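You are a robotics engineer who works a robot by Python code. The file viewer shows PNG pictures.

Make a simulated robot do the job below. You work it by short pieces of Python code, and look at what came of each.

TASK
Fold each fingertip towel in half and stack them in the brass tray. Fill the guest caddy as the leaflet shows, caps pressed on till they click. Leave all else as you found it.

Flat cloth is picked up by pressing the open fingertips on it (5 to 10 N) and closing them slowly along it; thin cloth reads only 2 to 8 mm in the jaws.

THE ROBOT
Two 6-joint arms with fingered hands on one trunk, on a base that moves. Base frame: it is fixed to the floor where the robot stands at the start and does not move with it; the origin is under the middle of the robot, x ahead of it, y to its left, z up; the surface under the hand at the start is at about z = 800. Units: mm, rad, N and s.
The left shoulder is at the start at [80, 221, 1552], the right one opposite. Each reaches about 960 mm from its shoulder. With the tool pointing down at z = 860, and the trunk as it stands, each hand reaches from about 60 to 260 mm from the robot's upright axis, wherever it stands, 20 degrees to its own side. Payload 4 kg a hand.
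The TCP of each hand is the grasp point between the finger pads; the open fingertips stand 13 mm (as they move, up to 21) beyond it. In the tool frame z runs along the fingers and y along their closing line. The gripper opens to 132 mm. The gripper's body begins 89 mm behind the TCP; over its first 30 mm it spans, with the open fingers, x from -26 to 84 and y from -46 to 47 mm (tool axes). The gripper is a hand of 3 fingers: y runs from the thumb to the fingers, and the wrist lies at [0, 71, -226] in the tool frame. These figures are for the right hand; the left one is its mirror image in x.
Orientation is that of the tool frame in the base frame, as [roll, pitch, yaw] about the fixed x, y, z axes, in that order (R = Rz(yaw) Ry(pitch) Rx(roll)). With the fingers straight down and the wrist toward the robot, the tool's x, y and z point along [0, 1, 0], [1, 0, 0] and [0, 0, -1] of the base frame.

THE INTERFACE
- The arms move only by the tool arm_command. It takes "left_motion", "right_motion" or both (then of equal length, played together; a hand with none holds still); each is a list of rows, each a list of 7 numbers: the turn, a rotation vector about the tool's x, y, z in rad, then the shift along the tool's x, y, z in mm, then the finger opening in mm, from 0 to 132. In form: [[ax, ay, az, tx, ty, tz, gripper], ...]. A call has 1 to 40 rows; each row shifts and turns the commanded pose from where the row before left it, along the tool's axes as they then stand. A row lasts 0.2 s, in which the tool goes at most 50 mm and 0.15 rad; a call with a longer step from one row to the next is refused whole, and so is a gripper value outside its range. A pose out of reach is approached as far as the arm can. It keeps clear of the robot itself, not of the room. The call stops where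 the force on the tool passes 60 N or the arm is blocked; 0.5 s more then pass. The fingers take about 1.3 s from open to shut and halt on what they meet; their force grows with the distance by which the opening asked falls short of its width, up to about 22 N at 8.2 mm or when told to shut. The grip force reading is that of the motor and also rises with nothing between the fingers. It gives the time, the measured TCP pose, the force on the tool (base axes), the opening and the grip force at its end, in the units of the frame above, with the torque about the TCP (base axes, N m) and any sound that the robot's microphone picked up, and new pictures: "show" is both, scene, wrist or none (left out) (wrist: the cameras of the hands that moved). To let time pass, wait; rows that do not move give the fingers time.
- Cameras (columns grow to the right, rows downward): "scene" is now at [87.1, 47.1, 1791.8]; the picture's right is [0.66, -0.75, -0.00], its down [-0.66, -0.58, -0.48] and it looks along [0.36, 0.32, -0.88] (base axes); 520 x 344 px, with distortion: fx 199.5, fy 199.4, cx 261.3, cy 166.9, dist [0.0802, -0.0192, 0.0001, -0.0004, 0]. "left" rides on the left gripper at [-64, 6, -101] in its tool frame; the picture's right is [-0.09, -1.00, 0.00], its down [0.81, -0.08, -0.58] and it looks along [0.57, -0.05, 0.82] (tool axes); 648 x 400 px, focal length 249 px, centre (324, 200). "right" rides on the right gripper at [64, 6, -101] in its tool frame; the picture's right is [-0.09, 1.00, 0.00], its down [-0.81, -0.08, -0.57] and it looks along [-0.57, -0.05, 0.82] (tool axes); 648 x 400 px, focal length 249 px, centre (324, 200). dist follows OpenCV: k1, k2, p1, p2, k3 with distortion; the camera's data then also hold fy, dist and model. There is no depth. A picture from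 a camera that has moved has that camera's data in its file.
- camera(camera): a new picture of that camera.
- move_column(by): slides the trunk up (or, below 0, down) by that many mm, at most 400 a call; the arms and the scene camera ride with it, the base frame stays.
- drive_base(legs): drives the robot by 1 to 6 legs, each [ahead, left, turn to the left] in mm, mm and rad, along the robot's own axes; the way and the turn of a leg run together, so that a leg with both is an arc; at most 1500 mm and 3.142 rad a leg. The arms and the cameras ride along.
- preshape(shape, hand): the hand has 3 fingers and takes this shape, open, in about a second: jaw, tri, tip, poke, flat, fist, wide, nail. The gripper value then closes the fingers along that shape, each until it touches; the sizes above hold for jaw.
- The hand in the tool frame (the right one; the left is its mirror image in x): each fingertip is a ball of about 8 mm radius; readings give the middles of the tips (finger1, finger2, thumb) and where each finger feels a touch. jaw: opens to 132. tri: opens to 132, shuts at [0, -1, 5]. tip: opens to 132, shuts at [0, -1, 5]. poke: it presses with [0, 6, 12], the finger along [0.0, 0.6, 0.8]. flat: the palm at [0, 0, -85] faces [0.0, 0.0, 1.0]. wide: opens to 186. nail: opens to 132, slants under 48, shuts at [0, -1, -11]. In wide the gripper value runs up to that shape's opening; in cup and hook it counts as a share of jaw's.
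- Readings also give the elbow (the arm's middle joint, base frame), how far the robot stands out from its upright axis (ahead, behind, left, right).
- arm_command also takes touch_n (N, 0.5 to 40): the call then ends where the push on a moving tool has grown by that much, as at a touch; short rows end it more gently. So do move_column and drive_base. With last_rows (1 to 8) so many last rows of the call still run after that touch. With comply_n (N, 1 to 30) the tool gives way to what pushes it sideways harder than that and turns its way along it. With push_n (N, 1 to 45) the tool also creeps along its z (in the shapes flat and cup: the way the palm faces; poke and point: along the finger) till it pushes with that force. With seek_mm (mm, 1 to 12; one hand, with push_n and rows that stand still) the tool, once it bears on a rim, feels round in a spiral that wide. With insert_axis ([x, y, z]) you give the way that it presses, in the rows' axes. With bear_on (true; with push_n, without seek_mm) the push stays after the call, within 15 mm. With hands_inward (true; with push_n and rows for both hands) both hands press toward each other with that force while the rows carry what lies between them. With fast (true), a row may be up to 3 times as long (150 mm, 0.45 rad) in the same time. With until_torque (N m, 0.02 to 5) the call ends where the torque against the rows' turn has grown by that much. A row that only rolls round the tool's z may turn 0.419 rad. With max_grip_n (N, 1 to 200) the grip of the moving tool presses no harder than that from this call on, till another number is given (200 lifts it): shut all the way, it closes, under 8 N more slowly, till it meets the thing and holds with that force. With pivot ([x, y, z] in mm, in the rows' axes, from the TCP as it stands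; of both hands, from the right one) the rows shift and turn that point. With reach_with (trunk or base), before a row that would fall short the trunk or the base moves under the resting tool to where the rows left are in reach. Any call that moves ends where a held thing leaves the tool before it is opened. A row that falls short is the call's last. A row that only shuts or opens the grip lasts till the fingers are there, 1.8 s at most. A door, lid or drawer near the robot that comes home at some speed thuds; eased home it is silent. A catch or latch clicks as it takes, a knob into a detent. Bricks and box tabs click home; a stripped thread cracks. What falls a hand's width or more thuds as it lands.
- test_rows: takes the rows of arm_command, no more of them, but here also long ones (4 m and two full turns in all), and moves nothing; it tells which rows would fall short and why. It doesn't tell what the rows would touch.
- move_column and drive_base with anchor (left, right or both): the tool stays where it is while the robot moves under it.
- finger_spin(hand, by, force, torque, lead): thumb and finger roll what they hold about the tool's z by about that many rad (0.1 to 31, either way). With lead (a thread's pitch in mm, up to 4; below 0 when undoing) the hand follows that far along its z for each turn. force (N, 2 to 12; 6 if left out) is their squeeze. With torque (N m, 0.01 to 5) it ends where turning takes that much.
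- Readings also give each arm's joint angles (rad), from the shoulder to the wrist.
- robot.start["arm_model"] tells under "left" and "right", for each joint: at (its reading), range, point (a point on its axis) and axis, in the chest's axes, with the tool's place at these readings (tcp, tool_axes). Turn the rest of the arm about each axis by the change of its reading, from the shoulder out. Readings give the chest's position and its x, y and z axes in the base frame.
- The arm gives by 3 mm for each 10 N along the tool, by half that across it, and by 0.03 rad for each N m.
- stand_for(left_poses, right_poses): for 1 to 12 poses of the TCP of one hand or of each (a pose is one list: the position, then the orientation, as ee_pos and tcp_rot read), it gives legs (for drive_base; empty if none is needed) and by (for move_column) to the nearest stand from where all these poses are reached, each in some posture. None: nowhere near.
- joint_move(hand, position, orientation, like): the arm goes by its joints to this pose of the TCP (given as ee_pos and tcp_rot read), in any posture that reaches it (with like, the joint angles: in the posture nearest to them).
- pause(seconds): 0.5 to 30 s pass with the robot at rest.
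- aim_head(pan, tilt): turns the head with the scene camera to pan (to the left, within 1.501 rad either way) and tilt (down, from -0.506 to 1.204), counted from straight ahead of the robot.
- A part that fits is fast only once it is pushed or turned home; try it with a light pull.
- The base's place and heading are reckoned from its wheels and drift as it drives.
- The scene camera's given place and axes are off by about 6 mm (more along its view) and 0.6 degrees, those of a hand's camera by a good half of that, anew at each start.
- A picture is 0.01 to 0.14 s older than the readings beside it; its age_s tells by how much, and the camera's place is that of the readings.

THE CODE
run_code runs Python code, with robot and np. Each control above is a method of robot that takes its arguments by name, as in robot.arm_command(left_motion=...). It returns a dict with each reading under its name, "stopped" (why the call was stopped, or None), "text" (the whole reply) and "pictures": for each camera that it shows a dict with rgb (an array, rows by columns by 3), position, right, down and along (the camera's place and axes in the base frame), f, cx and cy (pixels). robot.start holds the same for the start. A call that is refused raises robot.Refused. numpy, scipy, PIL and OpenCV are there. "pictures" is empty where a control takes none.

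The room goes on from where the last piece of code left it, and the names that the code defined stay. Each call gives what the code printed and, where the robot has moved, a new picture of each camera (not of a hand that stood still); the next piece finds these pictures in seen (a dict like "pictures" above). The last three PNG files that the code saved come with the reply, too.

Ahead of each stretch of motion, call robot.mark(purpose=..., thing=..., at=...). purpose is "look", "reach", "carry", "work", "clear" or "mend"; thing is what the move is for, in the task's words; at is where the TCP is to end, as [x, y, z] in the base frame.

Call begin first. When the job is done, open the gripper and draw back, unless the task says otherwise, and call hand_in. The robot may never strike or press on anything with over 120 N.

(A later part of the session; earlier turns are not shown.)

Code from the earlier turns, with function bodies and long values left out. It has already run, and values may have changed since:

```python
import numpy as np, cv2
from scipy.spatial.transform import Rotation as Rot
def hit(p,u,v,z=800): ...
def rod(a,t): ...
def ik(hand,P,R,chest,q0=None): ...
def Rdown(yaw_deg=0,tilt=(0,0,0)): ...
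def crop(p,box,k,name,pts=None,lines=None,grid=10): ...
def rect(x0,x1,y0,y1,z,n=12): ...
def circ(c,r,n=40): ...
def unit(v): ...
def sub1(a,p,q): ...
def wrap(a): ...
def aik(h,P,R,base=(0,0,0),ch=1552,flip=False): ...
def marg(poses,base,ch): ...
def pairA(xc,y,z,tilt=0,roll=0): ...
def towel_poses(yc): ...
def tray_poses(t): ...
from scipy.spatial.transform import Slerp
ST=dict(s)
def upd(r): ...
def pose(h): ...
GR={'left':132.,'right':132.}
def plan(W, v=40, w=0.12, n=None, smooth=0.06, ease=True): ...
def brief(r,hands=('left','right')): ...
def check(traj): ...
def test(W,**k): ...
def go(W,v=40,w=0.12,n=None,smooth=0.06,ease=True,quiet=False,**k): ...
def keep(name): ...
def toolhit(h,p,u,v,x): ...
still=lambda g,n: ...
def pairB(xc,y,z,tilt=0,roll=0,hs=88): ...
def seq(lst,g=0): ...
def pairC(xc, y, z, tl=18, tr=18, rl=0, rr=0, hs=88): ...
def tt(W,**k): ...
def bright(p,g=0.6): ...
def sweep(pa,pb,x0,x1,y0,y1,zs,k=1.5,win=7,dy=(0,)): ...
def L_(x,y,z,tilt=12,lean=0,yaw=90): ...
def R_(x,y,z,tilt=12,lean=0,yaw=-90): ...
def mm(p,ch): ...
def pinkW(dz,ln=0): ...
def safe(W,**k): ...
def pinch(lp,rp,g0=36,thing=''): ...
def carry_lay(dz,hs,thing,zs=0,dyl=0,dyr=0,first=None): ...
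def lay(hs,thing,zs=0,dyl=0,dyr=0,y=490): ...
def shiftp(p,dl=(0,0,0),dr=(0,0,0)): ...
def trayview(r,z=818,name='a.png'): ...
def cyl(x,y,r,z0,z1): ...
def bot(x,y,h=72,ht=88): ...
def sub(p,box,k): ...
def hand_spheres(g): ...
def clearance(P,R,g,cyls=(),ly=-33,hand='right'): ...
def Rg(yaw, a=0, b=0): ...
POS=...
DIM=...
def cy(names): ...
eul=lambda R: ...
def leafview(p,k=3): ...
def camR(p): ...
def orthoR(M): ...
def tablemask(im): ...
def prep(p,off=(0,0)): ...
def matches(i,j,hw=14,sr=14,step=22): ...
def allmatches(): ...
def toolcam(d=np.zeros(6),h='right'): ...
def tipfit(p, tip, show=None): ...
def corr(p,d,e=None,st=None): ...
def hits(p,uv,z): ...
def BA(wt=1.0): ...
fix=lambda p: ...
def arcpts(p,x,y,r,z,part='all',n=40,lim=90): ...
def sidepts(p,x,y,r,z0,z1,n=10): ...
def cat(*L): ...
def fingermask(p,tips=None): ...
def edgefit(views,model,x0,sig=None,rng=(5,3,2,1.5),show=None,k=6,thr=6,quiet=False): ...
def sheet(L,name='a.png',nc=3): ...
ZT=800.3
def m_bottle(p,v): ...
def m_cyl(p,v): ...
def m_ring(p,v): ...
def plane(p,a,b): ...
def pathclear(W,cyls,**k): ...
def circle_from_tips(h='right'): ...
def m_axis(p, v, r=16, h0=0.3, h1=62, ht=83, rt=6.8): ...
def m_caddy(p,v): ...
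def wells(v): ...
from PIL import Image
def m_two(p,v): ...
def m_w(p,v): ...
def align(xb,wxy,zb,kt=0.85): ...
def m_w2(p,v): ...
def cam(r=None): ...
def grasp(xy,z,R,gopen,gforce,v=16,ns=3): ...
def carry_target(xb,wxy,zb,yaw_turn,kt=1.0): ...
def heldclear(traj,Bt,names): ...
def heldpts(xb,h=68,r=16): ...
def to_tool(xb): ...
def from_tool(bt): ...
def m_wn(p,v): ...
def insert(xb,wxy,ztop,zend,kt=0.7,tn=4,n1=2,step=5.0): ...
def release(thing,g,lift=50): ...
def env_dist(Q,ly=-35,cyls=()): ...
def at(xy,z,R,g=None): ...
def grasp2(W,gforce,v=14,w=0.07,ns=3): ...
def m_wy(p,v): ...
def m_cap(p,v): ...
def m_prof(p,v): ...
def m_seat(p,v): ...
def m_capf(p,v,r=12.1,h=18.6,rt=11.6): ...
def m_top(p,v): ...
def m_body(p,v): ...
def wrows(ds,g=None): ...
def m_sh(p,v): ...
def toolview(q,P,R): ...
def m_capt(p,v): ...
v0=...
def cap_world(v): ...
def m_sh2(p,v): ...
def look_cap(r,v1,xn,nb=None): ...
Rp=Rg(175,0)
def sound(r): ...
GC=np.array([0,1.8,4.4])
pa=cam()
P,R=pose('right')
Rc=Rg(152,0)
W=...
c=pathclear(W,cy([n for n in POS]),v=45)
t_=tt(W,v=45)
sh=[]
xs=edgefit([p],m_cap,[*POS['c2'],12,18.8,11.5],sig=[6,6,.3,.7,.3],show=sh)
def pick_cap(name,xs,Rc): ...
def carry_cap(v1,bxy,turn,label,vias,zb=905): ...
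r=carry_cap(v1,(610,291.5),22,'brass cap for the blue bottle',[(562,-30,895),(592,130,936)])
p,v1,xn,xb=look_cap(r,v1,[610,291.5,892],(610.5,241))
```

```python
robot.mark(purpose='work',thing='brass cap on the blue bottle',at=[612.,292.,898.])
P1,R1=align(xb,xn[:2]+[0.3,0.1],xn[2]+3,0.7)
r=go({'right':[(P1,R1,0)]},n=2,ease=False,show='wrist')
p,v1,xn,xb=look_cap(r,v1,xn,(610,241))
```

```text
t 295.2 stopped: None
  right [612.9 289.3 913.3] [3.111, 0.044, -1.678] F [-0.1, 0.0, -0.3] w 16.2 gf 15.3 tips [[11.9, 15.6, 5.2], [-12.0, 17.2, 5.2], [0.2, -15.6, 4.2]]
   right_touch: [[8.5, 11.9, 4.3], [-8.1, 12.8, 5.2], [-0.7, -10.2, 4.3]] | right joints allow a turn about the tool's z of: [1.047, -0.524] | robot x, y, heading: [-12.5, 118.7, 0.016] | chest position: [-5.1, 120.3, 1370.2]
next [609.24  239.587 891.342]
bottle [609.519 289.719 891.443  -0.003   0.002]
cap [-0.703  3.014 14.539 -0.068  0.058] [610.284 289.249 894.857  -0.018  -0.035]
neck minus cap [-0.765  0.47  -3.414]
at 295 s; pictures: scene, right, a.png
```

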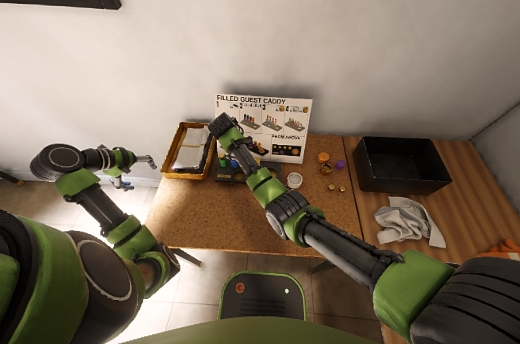

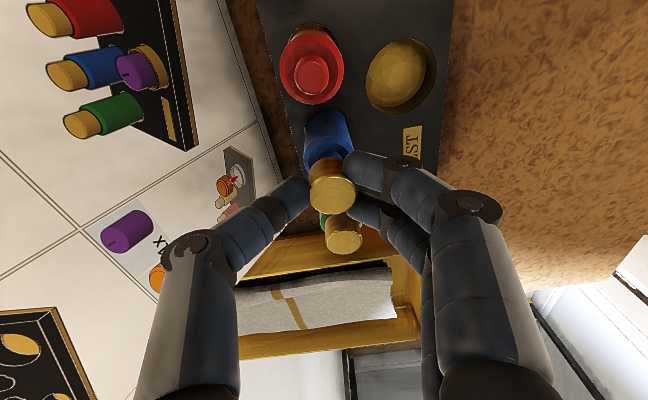

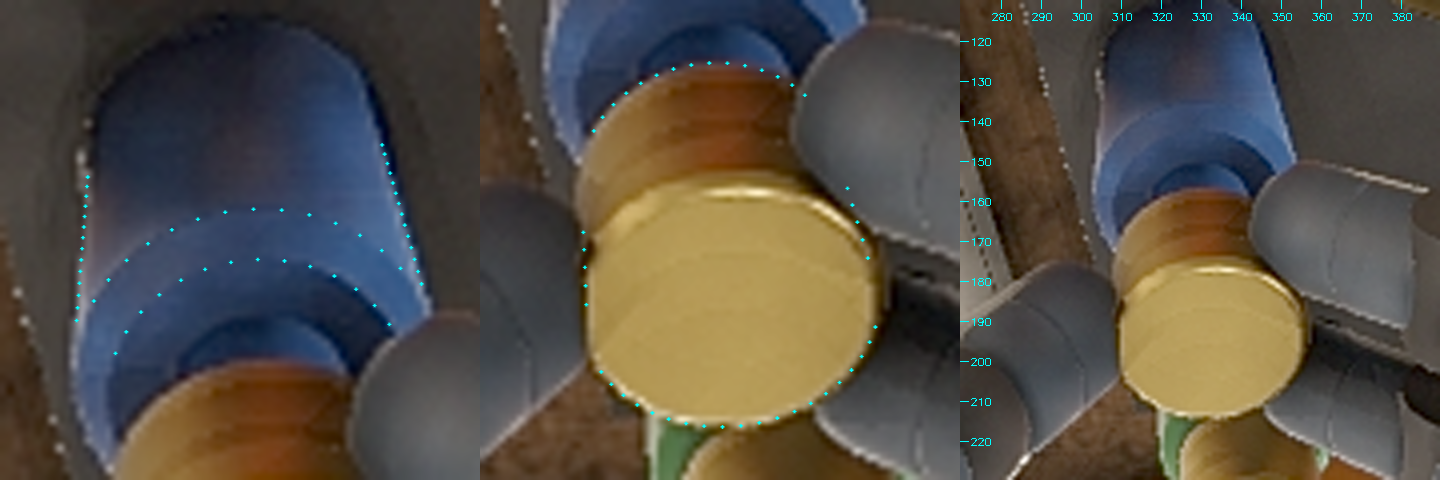

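```python
z0=pose('right')[0][2]
r=upd(robot.arm_command(right_motion=wrows([[-0.8,0.4,-1.5]]+[[0,0,-2.5]]*8),touch_n=4,show='wrist')); brief(r,['right'])
print('down',z0-pose('right')[0][2]); p,v1,xn,xb=look_cap(r,v1,xn,(610,241))
```

```text
t 297.9 stopped: stopped in row 9 (right hand): the force on the tool changed by as much as was asked; the commanded pose now lies on the row's line, as far along as the tool got
  right [614.4 290.9 896.5] [3.111, 0.044, -1.678] F [0.5, 0.9, 1.5] w 15.9 gf 14.8 tips [[11.9, 15.6, 5.2], [-12.1, 16.3, 4.9], [0.2, -15.6, 4.2]]
   right_touch: [[7.5, 11.4, 4.1], [-8.3, 11.8, 4.6], [-1.8, -10.1, 4.6]] | right joints allow a turn about the tool's z of: [0.873, -0.524] | robot x, y, heading: [-12.5, 118.7, 0.016] | chest position: [-5.1, 120.3, 1370.2] | stopped in row 9 (right hand): the force on the tool changed by as much as was asked; the commanded pose now lies on the row's line, as far along as the tool got
down 16.799999999999955
next [611.003 241.714 891.028]
bottle [610.972 291.76  891.348  -0.013  -0.006]
cap [-0.567  2.538 13.733 -0.061  0.04 ] [612.182 291.201 878.85    0.001  -0.031]
neck minus cap [-1.21   0.56  12.499]
at 298 s; pictures: scene, right, a.png
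```

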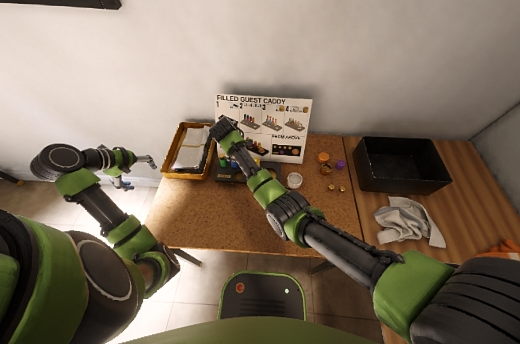

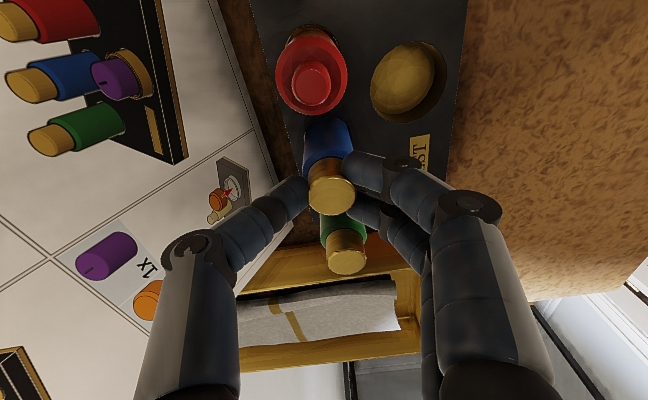

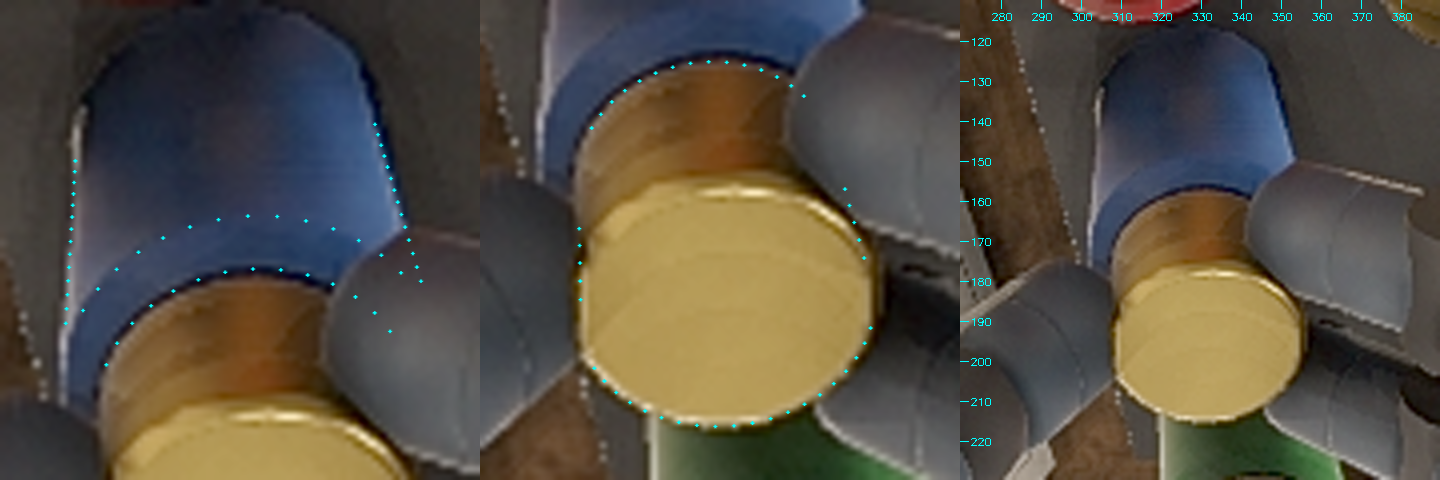

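```python
GP=np.array([0,2.0,4.5])
def press_cap(label,tgt,Rp,tn=16):
    robot.mark(purpose='work',thing='press '+label,at=[float(tgt[0]+2),float(tgt[1]),910.])
    r=upd(robot.arm_command(right_motion=still(32,1))); GR['right']=32
    P,R=pose('right')
    r=go({'right':[(P+[0,0,13],R,32),(at(tgt,914,Rp,GP),Rp,28)]},v=12,w=0.06,quiet=True)
    r=upd(robot.arm_command(right_motion=still(0,1),max_grip_n=15,show='wrist')); GR['right']=0
    p=cam(r); sh=[]
    xn=edgefit([p],m_sh2,[*tgt,891.7,0,0],sig=[4,4,1,.005,.005],show=sh,thr=2,rng=(5,3,2,1.5),quiet=True)
    sh.append(cv2.resize(crop(bright(p),(270,100,390,220),4,None),(480,480)))
    P,R=pose('right'); d=xn[:2]-(P+R@GP)[:2]; print('bottle',xn,'shift',d,'z',P[2],'w',ST['right_width'])
    assert np.linalg.norm(d)<5 and ST['right_width']<3
    r=upd(robot.arm_command(right_motion=wrows([[d[0]-0.7,d[1],-3]]+[[0,0,-2.5]]*9),touch_n=tn,show='wrist')); brief(r,['right']); print(sound(r))
    p=cam(r); sh.append(cv2.resize(crop(bright(p),(270,100,390,220),4,None),(480,480))); sheet(sh)
    return r
r=press_cap('the brass cap on the blue bottle',np.array([610.3,291.3]),Rg(174,0))
```

```text
bottle [610.764 289.871 892.523  -0.001  -0.   ] shift [-1.335  0.928] z 921.0 w 0.0
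t 304.2 stopped: stopped in row 9 (right hand): the force on the tool changed by as much as was asked; the commanded pose now lies on the row's line, as far along as the tool got
  right [613.6 291.  911. ] [-3.136, 0.007, -1.676] F [-0.6, 0.1, 3.8] w 0.0 gf 15.2 tips [[12.7, 4.2, 2.6], [-11.6, 3.0, 4.3], [0.2, -1.2, 1.8]]
   right joints allow a turn about the tool's z of: [1.047, -0.524] | robot x, y, heading: [-12.4, 118.7, 0.016] | chest position: [-5.0, 120.5, 1370.1] | heard: snap | stopped in row 9 (right hand): the force on the tool changed by as much as was asked; the commanded pose now lies on the row's line, as far along as the tool got
['heard: snap']
at 304 s; pictures: scene, right, a.png
```

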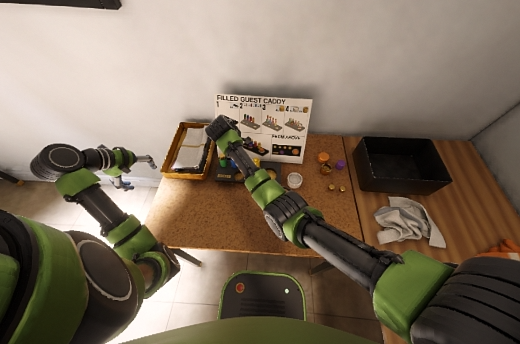

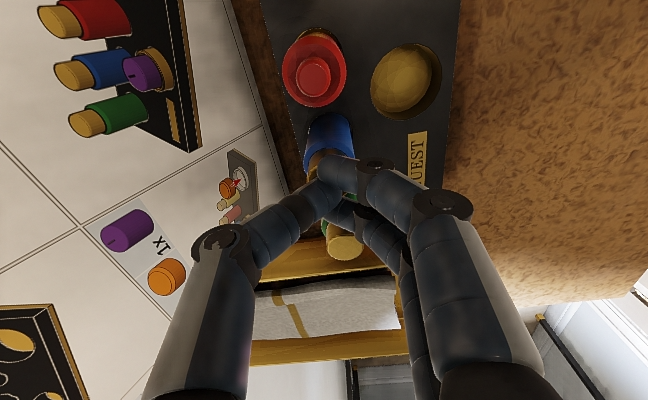

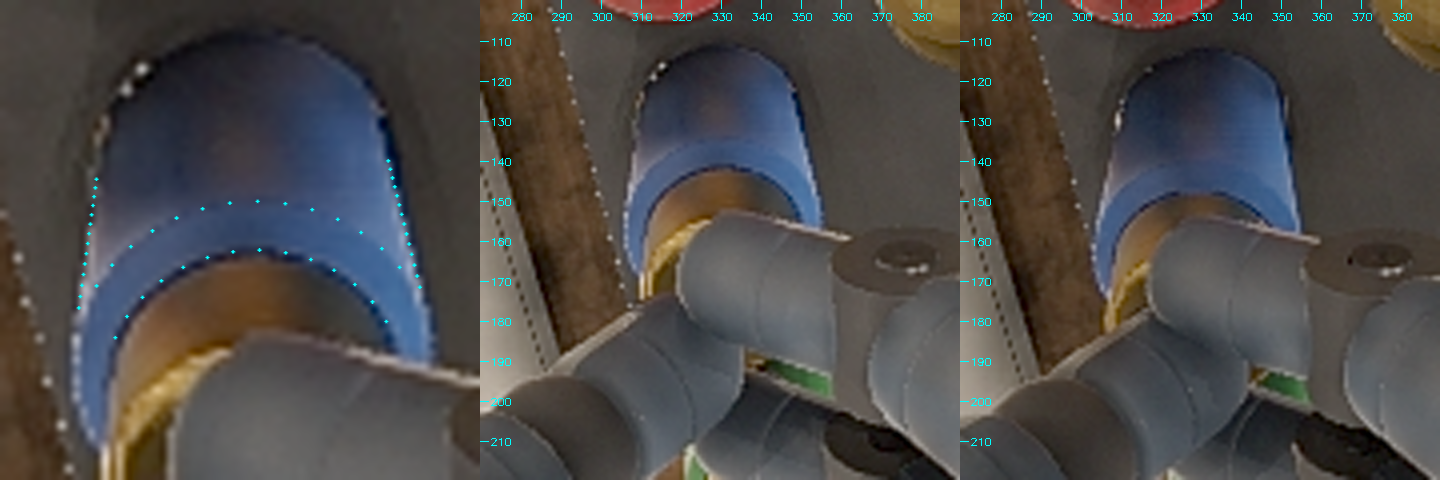

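```python
DIM['blue']=(16,900); POS['blue']=(610.5,291); POS['c3']=(530,-157)
P,R=pose('right'); Rc=Rg(146,0)
W={'right':[(P+[0,0,22],R,0),(np.array([580,160,935]),Rg(166,0),30),(np.array([542,-70,900]),Rg(151,0),46),(at(POS['c3'],846,Rc,GC),Rc,46)]}
c=pathclear(W,cy(list(POS)),v=45); t_=tt(W,v=45); print(c, t_)
assert min(c[3:])>14 and t_==['every row is in reach']
robot.mark(purpose='reach',thing='third brass cap',at=[530.,-157.,816.])
r=safe(W,v=45,show='wrist')
p=cam(r); sh=[]
xs=edgefit([p],m_cap,[*POS['c3'],12,18.8,11.5],sig=[6,6,.3,.7,.3],show=sh,rng=(7,4,2,1.5))
xs4=edgefit([p],m_cap,[*POS['c4'],12,18.8,11.5],sig=[6,6,.3,.7,.3],show=sh,rng=(7,4,2,1.5)); sheet(sh)
```

```text
[6, 19, 30, 30, 48, 79, 74, 67, 60, 59, 41, 29, 25] ['every row is in reach']
t 307.4 stopped: None
  right [ 526.9 -157.1  850.7] [3.129, -0.005, -2.162] F [-0.2, -0.5, -0.1] w 45.4 gf 0.0 tips [[12.3, 30.9, 5.0], [-12.2, 31.2, 5.0], [-0.2, -31.9, 3.6]]
   right joints allow a turn about the tool's z of: [1.222, -0.349] | robot x, y, heading: [-12.5, 118.7, 0.016] | chest position: [-5.8, 117.9, 1370.7]
fit [ 528.9 -157.9   12.1   18.7   11.3] n 55 inl 0.91 med 0.24
fit [ 530.3 -202.5   13.5   -2.5   13.1] n 56 inl 0.73 med 0.27
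at 307 s; pictures: scene, right, a.png
```

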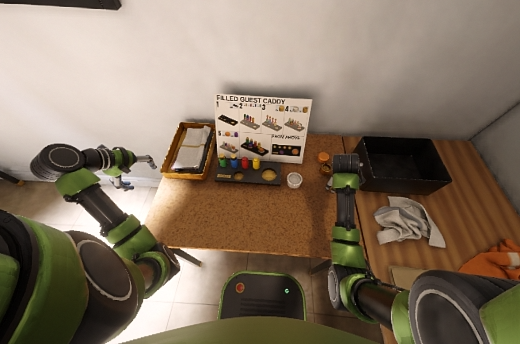

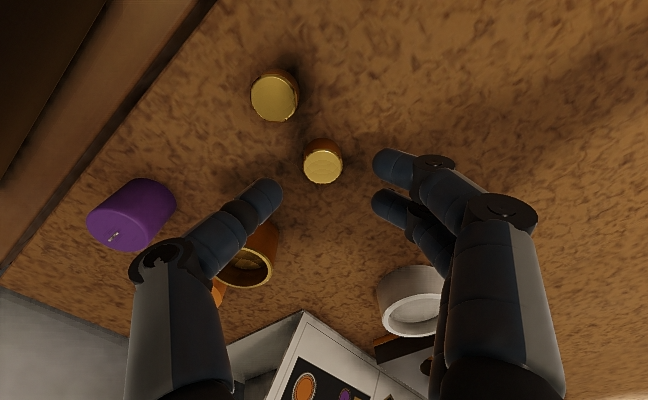

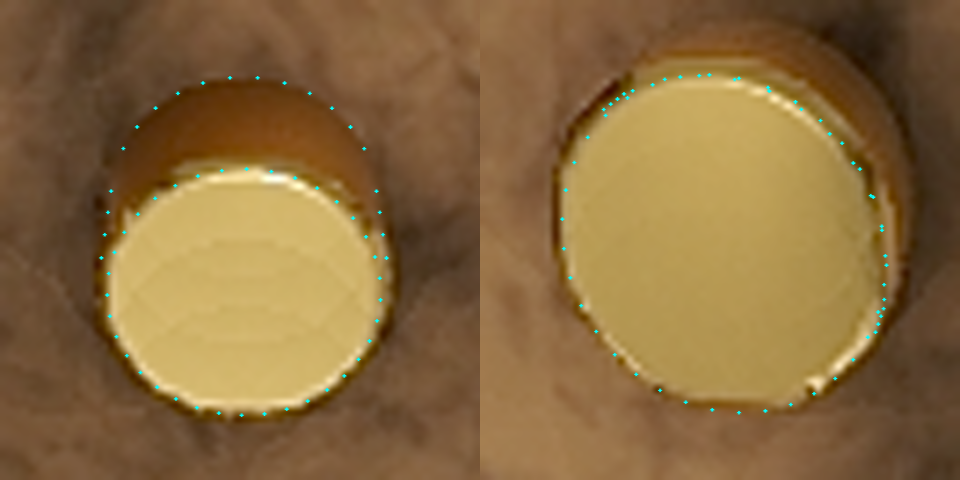

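```python
pC3=p; POS['c4']=tuple(hit(p,274,97,819)[:2]); print(POS['c4'])
def pick_cap(name,xs,Rc,zb=811):
    POS[name]=tuple(xs[:2])
    W={'right':[(at(xs[:2],830,Rc,GC),Rc,43),(at(xs[:2],zb,Rc,GC),Rc,40)]}
    c=pathclear(W,cy([n for n in POS if n!=name]),v=12,w=0.07); print(c); assert min(c)>7
    r=grasp2(W,15,v=12); p=cam(r); sh=[]; P,R=pose('right')
    v=edgefit([toolview(p,P,R)],m_capt,[-0.5,1.6,P[2]-4-ZT,0,0,*v0[5:]],sig=[1,1.5,1,.04,.02,.01,.01,.01],show=sh,thr=3,rng=(6,4,3,2,1.5,1),quiet=True); print(v,cap_world(v)); sheet(sh,'g.png')
    POS.pop(name); return p,v
GC=np.array([0,2.4,4.4])
pgc,v1=pick_cap('c3',xs,Rc)
r=carry_cap(v1,(610,240.5),27,'brass cap for the red bottle',[(540,-100,890),(585,90,932)],zb=906)
p,v1,xn,xb=look_cap(r,v1,[610,240.5,892],(610,190))
```

```text
(np.float64(522.8756927616731), np.float64(-204.53049433176778))
[31, 27, 24, 23, 23]
t 308.7 stopped: None
  right [ 533.1 -161.8  815.3] [-3.136, -0.006, -2.169] F [-0.8, 0.5, 0.6] w 41.3 gf 0.0 tips [[12.3, 29.6, 5.3], [-12.1, 29.2, 5.8], [-0.3, -29.2, 4.0]]
   right_touch: [-, [-13.1, 27.7, 15.5], -] | right joints allow a turn about the tool's z of: [1.396, -0.349] | robot x, y, heading: [-12.5, 118.7, 0.016] | chest position: [-5.9, 117.9, 1370.7]
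unexpected contact
Traceback (most recent call last):
  File "code150", line 10, in <module>
    pgc,v1=pick_cap('c3',xs,Rc)
           ~~~~~~~~^^^^^^^^^^^^
  File "code150", line 6, in pick_cap
    r=grasp2(W,15,v=12); p=cam(r); sh=[]; P,R=pose('right')
  File "code110", line 10, in grasp2
    if np.linalg.norm(F)>3.5 or 'right_touch' in r['text']: brief(r,['right']); print('unexpected contact'); raise SystemExit
                                                                                                             ^^^^^^^^^^^^^^^^
SystemExit
at 309 s; pictures: scene, right
```

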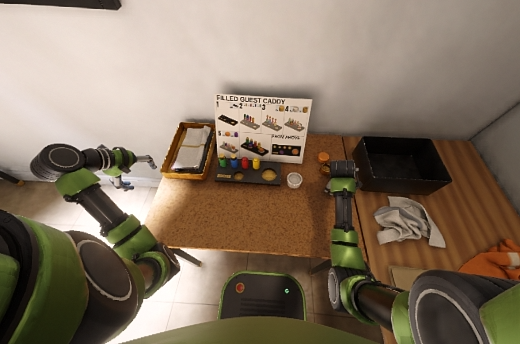

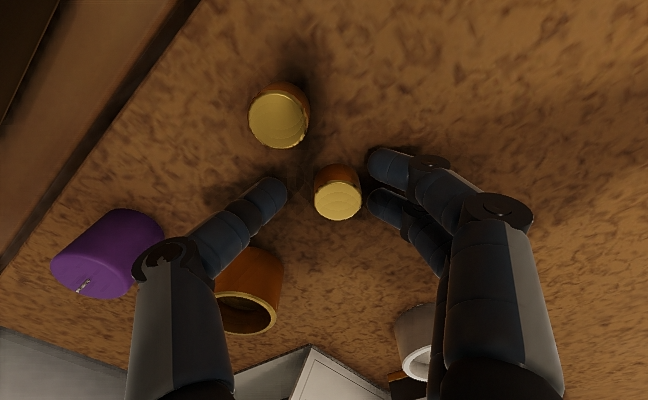

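```python
p=cam(); P,R=pose('right'); sh=[]
xs=edgefit([p],m_cap,[*POS['c3'],12,18.8,11.5],sig=[6,6,.3,.7,.3],show=sh,rng=(7,4,2,1.5))
d=xs[:2]-(P+R@GC)[:2]; print(d); assert np.linalg.norm(d)<7
r=upd(robot.arm_command(right_motion=wrows([[d[0]*0.8,d[1]*0.8,1.8]],g=36)+still(0,4),max_grip_n=15,show='wrist')); GR['right']=0; brief(r,['right']); print(circle_from_tips())
p=cam(r); P,R=pose('right'); pgc=p
v1=edgefit([toolview(p,P,R)],m_capt,[-0.5,1.6,P[2]-4-ZT,0,0,*v0[5:]],sig=[1,1.5,1,.04,.02,.01,.01,.01],show=sh,thr=3,rng=(6,4,3,2,1.5,1),quiet=True); print(v1,cap_world(v1)); sheet(sh)
POS.pop('c3')
```

```text
fit [ 529.9 -156.5   12.2   18.6   11.4] n 56 inl 0.91 med 0.21
[-1.227  3.941]
t 310.7 stopped: None
  right [ 531.2 -158.   818.2] [-3.136, -0.004, -2.167] F [-0.1, 0.2, -0.2] w 21.3 gf 11.4 tips [[12.1, 6.1, 4.9], [-11.7, 21.6, 5.4], [-0.3, -24.5, 4.0]]
   left_mean force: [0.32, 0.0, 0.12] | right_mean force: [0.0, -0.17, 0.12] | right joints allow a turn about the tool's z of: [1.396, -0.349] | robot x, y, heading: [-12.5, 118.7, 0.016] | chest position: [-5.8, 117.9, 1370.6]
(array([-10.487,  -2.56 ]), np.float64(16.189995127153583))
[ 3.953  1.903 19.535 -0.054  0.002 11.262 20.18  11.547] [ 532.978 -154.098  794.672   -0.038   -0.046]
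at 311 s; pictures: scene, right, a.png
```

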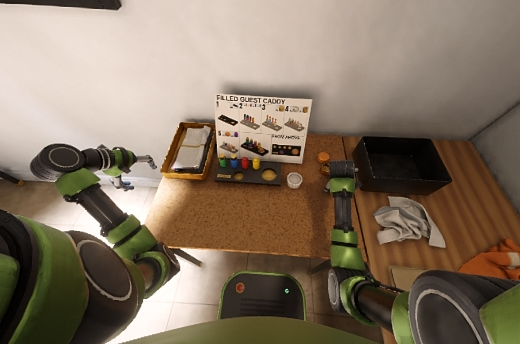

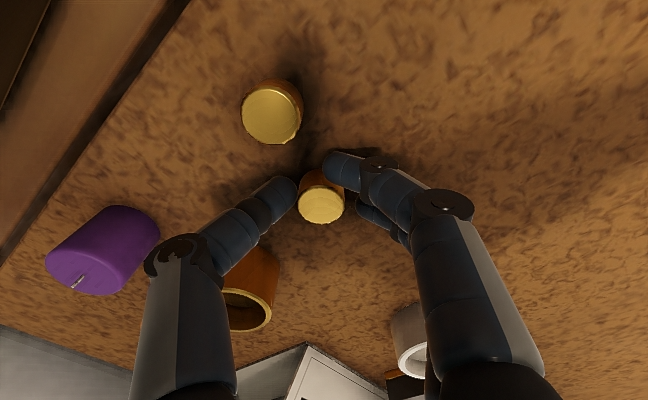

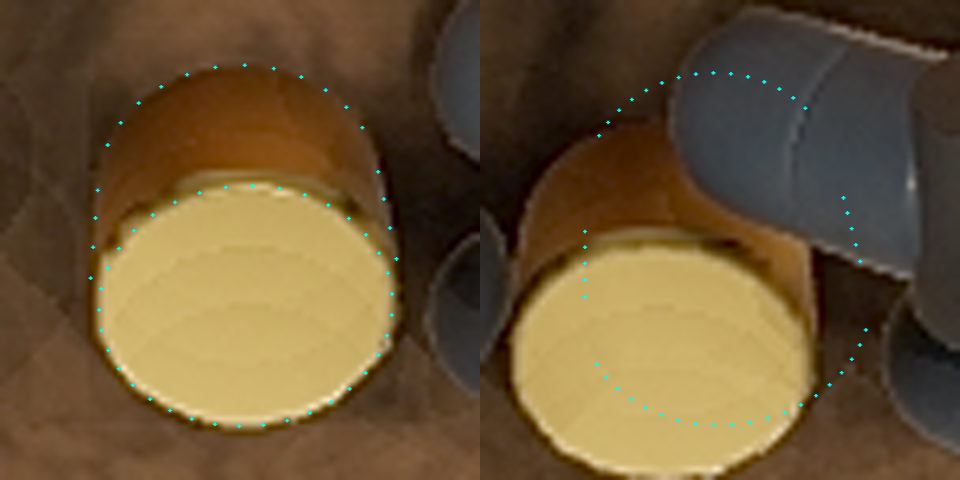

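```python
p=cam(); P,R=pose('right'); sh=[]; c=hit(p,321,206,819); print(c,R.T@(c-P))
xs=edgefit([p],m_cap,[*c[:2],12.1,18.7,11.4],sig=[3,3,.1,.7,.1],show=sh,rng=(4,3,2,1.5)); sheet(sh)
print(R.T@(np.array([*xs[:2],812])-P))
```

```text
[ 537.132 -154.825  819.   ] [-5.955 -3.13  -0.806]
fit [ 537.2 -155.3   12.1   19.5   11.4] n 49 inl 0.8 med 0.28
[-5.627 -3.455  6.197]
at 311 s; pictures: a.png
```

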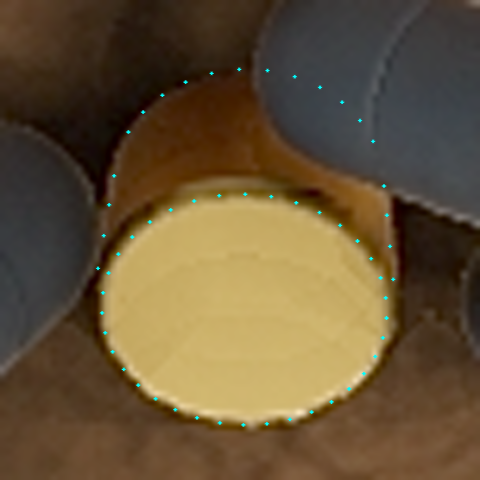

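```python
robot.mark(purpose='mend',thing='third brass cap',at=[539.,-156.,818.])
r=upd(robot.arm_command(right_motion=still(42,1))); GR['right']=42
r=go({'right':[(at(xs[:2],813.5,Rc,GC),Rc,40)]},n=2,ease=False,show='wrist')
p=cam(r); P,R=pose('right'); sh=[]
xs=edgefit([p],m_cap,[*xs[:2],12.1,18.7,11.4],sig=[3,3,.1,.7,.1],show=sh,rng=(5,3,2,1.5)); o=R.T@(np.array([*xs[:2],812])-P); print(o)
assert abs(o[0])<2.8 and abs(o[1]-2.4)<3.5 and 'right_touch' not in r['text']
r=upd(robot.arm_command(right_motion=still(0,4),max_grip_n=15,show='wrist')); GR['right']=0; brief(r,['right']); print(circle_from_tips())
p=cam(r); P,R=pose('right'); pgc=p
v1=edgefit([toolview(p,P,R)],m_capt,[-0.5,2,P[2]-4-ZT,0,0,*v0[5:]],sig=[1,1.5,1,.04,.02,.01,.01,.01],show=sh,thr=3,rng=(6,4,3,2,1.5,1),quiet=True); print(v1,cap_world(v1)); sheet(sh)
```

```text
t 312.6 stopped: None
  right [ 538.4 -157.   817.1] [-3.141, 0.001, -2.17] F [0.9, -0.3, -0.8] w 39.5 gf 0.0 tips [[11.6, 28.2, 4.9], [-12.3, 27.4, 5.1], [0.2, -28.3, 4.2]]
   right joints allow a turn about the tool's z of: [1.396, -0.349] | robot x, y, heading: [-12.5, 118.7, 0.016] | chest position: [-5.8, 117.9, 1370.6]
fit [ 535.3 -152.4   12.3   18.6   11.5] n 55 inl 0.89 med 0.26
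[-2.035  5.121  5.099]
t 314.5 stopped: None
  right [ 538.8 -156.6  817. ] [-3.138, 0.001, -2.168] F [-0.2, 0.2, 0.8] w 17.6 gf 14.9 tips [[12.5, 14.6, 4.5], [-11.5, 17.4, 5.5], [0.2, -15.4, 3.0]]
   left_mean force: [-0.08, 0.02, -0.16] | right_mean force: [0.22, 0.02, 0.11] | right_touch: [[7.0, 12.6, 4.4], [-8.5, 13.9, 3.3], [-1.1, -9.6, 2.9]] | right joints allow a turn about the tool's z of: [1.396, -0.349] | robot x, y, heading: [-12.5, 118.7, 0.016] | chest position: [-5.7, 117.9, 1370.6]
(array([-1.059,  2.638]), np.float64(10.081545484084494))
[ 1.451  3.826 12.768 -0.013  0.002 11.262 20.18  11.547] [ 536.857 -153.051  800.222   -0.01    -0.013]
at 315 s; pictures: scene, right, a.png
```

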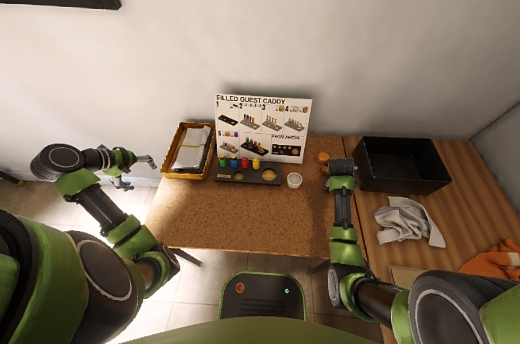

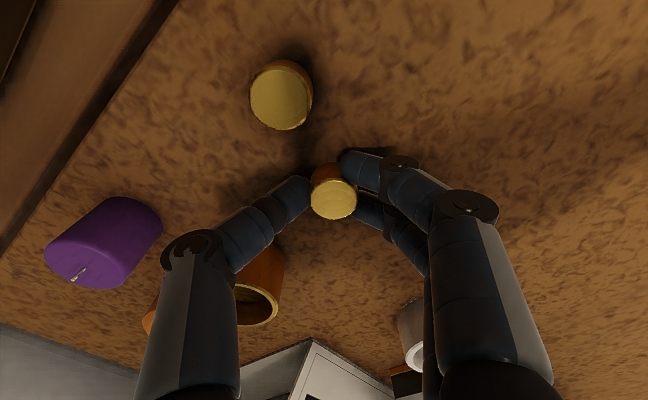

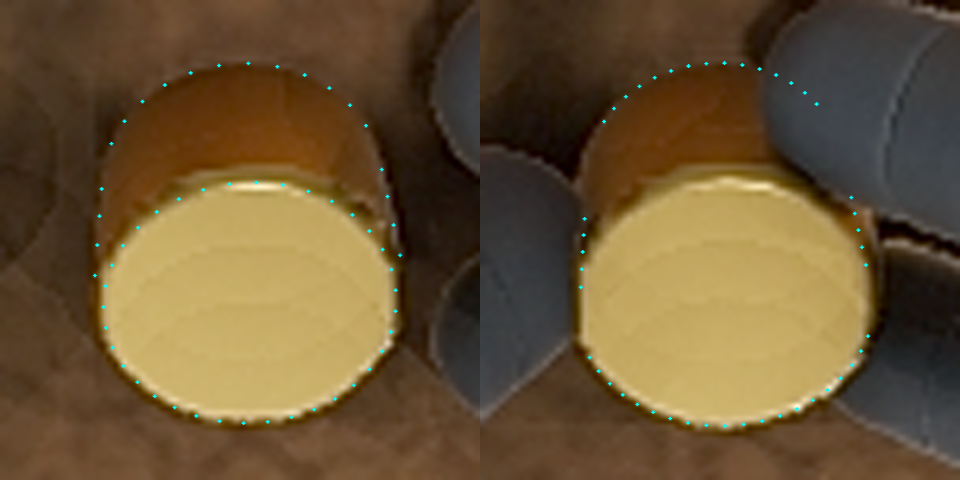

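```python
r=carry_cap(v1,(610,240.5),27,'brass cap for the red bottle',[(545,-100,890),(585,90,932)],zb=906)
p,v1,xn,xb=look_cap(r,v1,[610,240.5,892],(610,190))
```

```text
[29, 42, 49, 60, 59, 68, 76, 83, 51, 33, 32, 23, 18] [30, 44, 58, 60, 50, 57, 66, 85, 50, 24, 22, 13, 8]
t 317.6 stopped: None
  right [611.5 238.5 922.6] [-3.137, 0.001, -1.697] F [-0.3, 0.0, -0.2] w 17.6 gf 15.3 tips [[11.2, 14.1, 4.5], [-11.5, 17.4, 5.5], [0.2, -15.4, 3.0]]
   right_touch: [[7.4, 11.9, 4.7], [-9.2, 13.8, 3.0], [-0.6, -9.0, 3.4]] | right joints allow a turn about the tool's z of: [1.571, -0.524] | robot x, y, heading: [-12.5, 118.7, 0.016] | chest position: [-4.8, 120.1, 1371.1]
next [608.625 188.859 891.51 ]
bottle [609.402 240.946 891.682  -0.017   0.004]
cap [ 1.43   3.661 12.662 -0.039  0.013] [608.645 240.563 905.936  -0.017  -0.042]
neck minus cap [  0.757   0.382 -14.254]
at 318 s; pictures: scene, right, a.png
```

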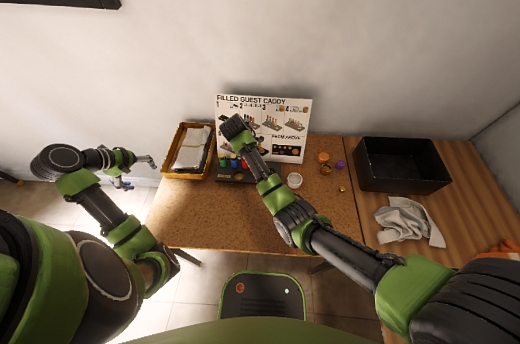

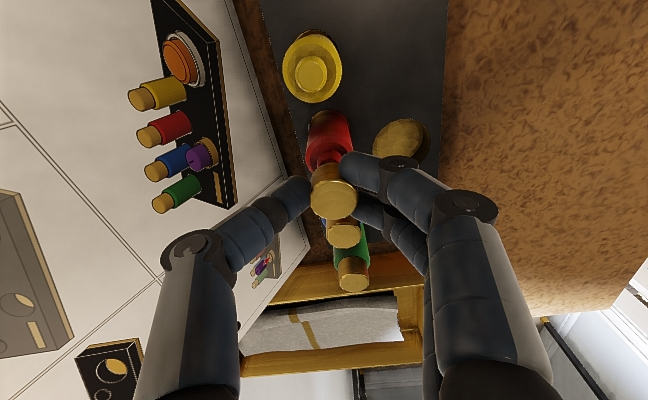

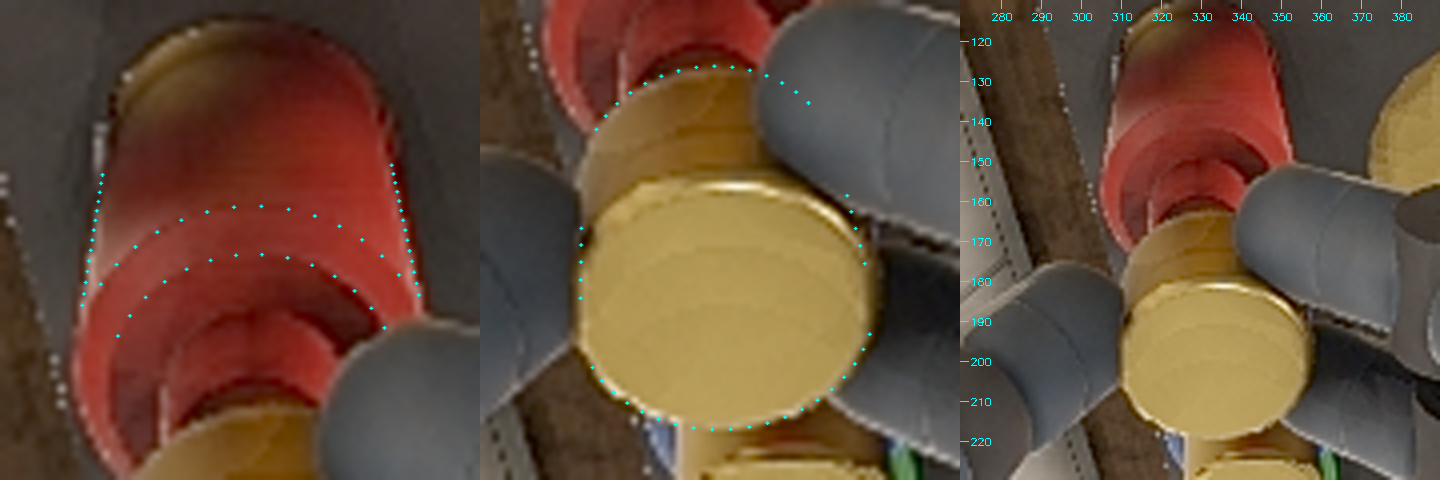

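```python
robot.mark(purpose='work',thing='brass cap on the red bottle',at=[612.,239.,896.])
z0=pose('right')[0][2]
r=upd(robot.arm_command(right_motion=wrows([[0.3,0.3,-4],[0,0,-4.5],[0,0,-4]]+[[0,0,-2.5]]*8),touch_n=4,show='wrist')); brief(r,['right'])
print('down',z0-pose('right')[0][2]); p,v1,xn,xb=look_cap(r,v1,xn,(609,189))
```

```text
t 320.5 stopped: stopped in row 11 (right hand): the force on the tool changed by as much as was asked; the commanded pose now lies on the row's line, as far along as the tool got
  right [613.4 239.1 896.5] [-3.135, 0.002, -1.697] F [-0.6, 0.6, 1.4] w 17.6 gf 14.9 tips [[11.2, 14.1, 4.5], [-11.5, 17.4, 5.5], [0.2, -15.4, 3.0]]
   right_touch: [[7.3, 12.0, 3.0], [-9.1, 14.6, 3.7], [-0.9, -9.6, 2.8]] | right joints allow a turn about the tool's z of: [1.396, -0.524] | robot x, y, heading: [-12.5, 118.7, 0.016] | chest position: [-4.9, 120.2, 1371.1] | stopped in row 11 (right hand): the force on the tool changed by as much as was asked; the commanded pose now lies on the row's line, as far along as the tool got
down 26.100000000000023
next [608.475 190.1   892.654]
bottle [607.385 240.395 892.793  -0.     -0.039]
cap [ 1.496  3.681 12.245 -0.037  0.   ] [610.544 241.401 880.246  -0.004  -0.043]
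neck minus cap [-3.159 -1.006 12.547]
at 320 s; pictures: scene, right, a.png
```

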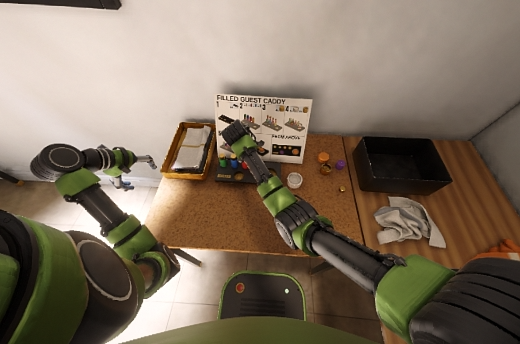

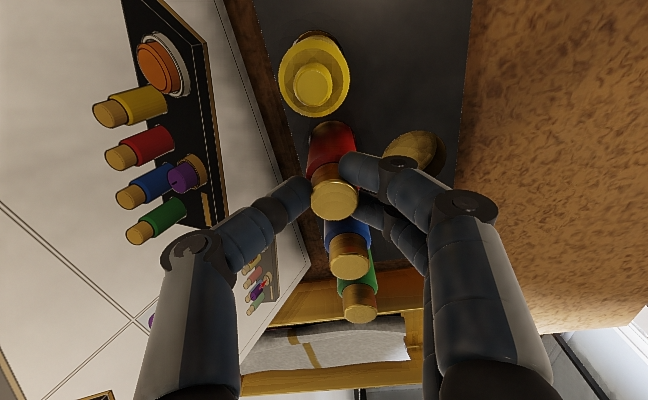

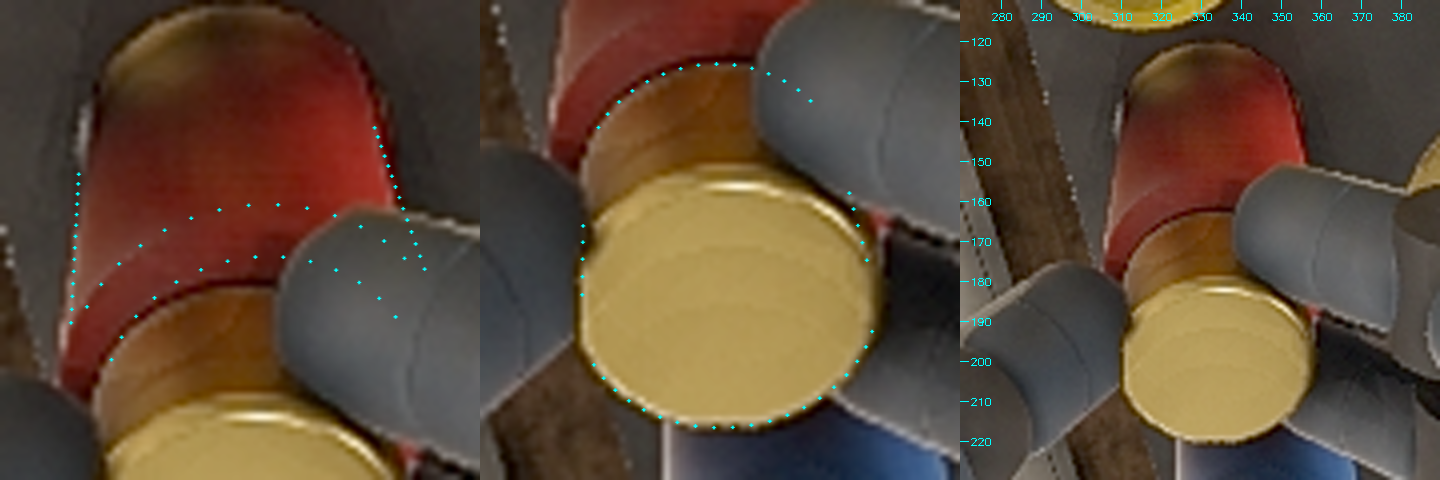

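```python
r=press_cap('the brass cap on the red bottle',np.array([609.8,241.3]),Rg(173,0))
```

```text
bottle [608.662 240.616 894.225  -0.001  -0.003] shift [-0.635 -3.511] z 920.0 w 0.1
t 327.0 stopped: stopped in row 9 (right hand): the force on the tool changed by as much as was asked; the commanded pose now lies on the row's line, as far along as the tool got
  right [614.1 241.1 911.6] [3.141, 0.001, -1.689] F [-0.5, 0.1, 4.1] w 0.1 gf 14.9 tips [[12.4, 4.3, 4.0], [-11.8, 3.5, 3.7], [0.1, -1.1, 2.2]]
   right joints allow a turn about the tool's z of: [1.571, -0.524] | robot x, y, heading: [-12.4, 118.7, 0.016] | chest position: [-4.6, 120.3, 1370.9] | heard: snap | stopped in row 9 (right hand): the force on the tool changed by as much as was asked; the commanded pose now lies on the row's line, as far along as the tool got
['heard: snap']
at 327 s; pictures: scene, right, a.png
```

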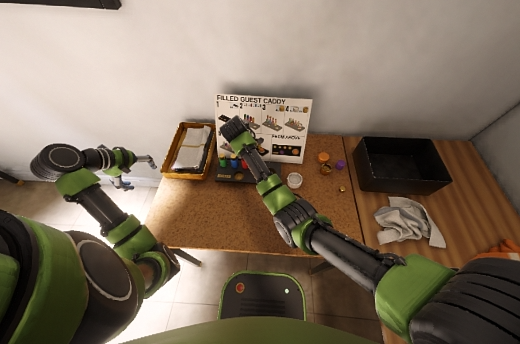

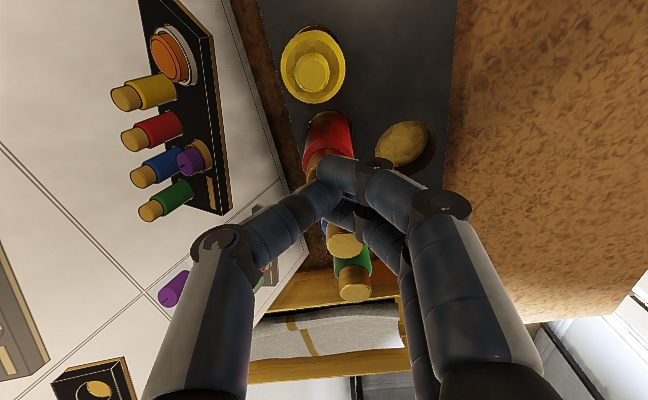

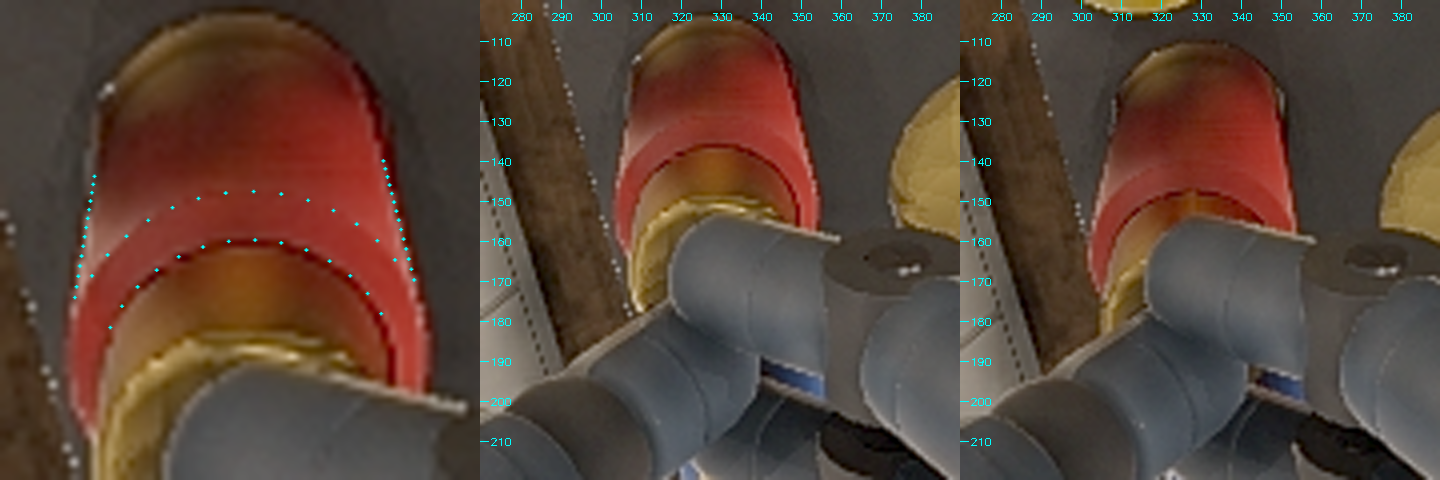

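```python
DIM['red']=(16,900)
print([(yaw,round(clearance(at(POS['c4'],813,Rg(yaw),GC),Rg(yaw),44,cy([n for n in POS if n!='c4']),-35))) for yaw in range(110,156,5)])
P,R=pose('right'); Rc=Rg(130,0)
W={'right':[(P+[0,0,22],R,0),(np.array([580,120,935]),Rg(162,0),30),(np.array([535,-110,900]),Rg(138,0),46),(at(POS['c4'],846,Rc,GC),Rc,46)]}
c=pathclear(W,cy(list(POS)),v=45); t_=tt(W,v=45); print(c, t_)
assert min(c[3:])>14 and t_==['every row is in reach']
robot.mark(purpose='reach',thing='fourth brass cap',at=[524.,-206.,817.])
r=safe(W,v=45,show='wrist')
p=cam(r); sh=[]
xs=edgefit([p],m_cap,[*POS['c4'],12,18.8,11.5],sig=[6,6,.3,.7,.3],show=sh,rng=(7,4,2,1.5)); sheet(sh)
```

```text
[(110, 14), (115, 16), (120, 18), (125, 21), (130, 23), (135, 25), (140, 25), (145, 20), (150, 14), (155, 9)]
[6, 20, 30, 49, 80, 79, 73, 66, 68, 58, 43, 28, 23] ['every row is in reach']
t 330.3 stopped: None
  right [ 521.4 -209.1  851. ] [3.14, -0.006, -2.447] F [0.1, 0.0, 0.3] w 45.5 gf 0.0 tips [[12.0, 31.5, 4.7], [-11.7, 30.7, 5.2], [0.3, -31.7, 3.7]]
   right joints allow a turn about the tool's z of: [1.047, -0.524] | robot x, y, heading: [-12.5, 118.7, 0.016] | chest position: [-6.8, 119.2, 1371.7]
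fit [ 524.  -204.2   12.    18.6   11.3] n 55 inl 0.89 med 0.21
at 330 s; pictures: scene, right, a.png
```

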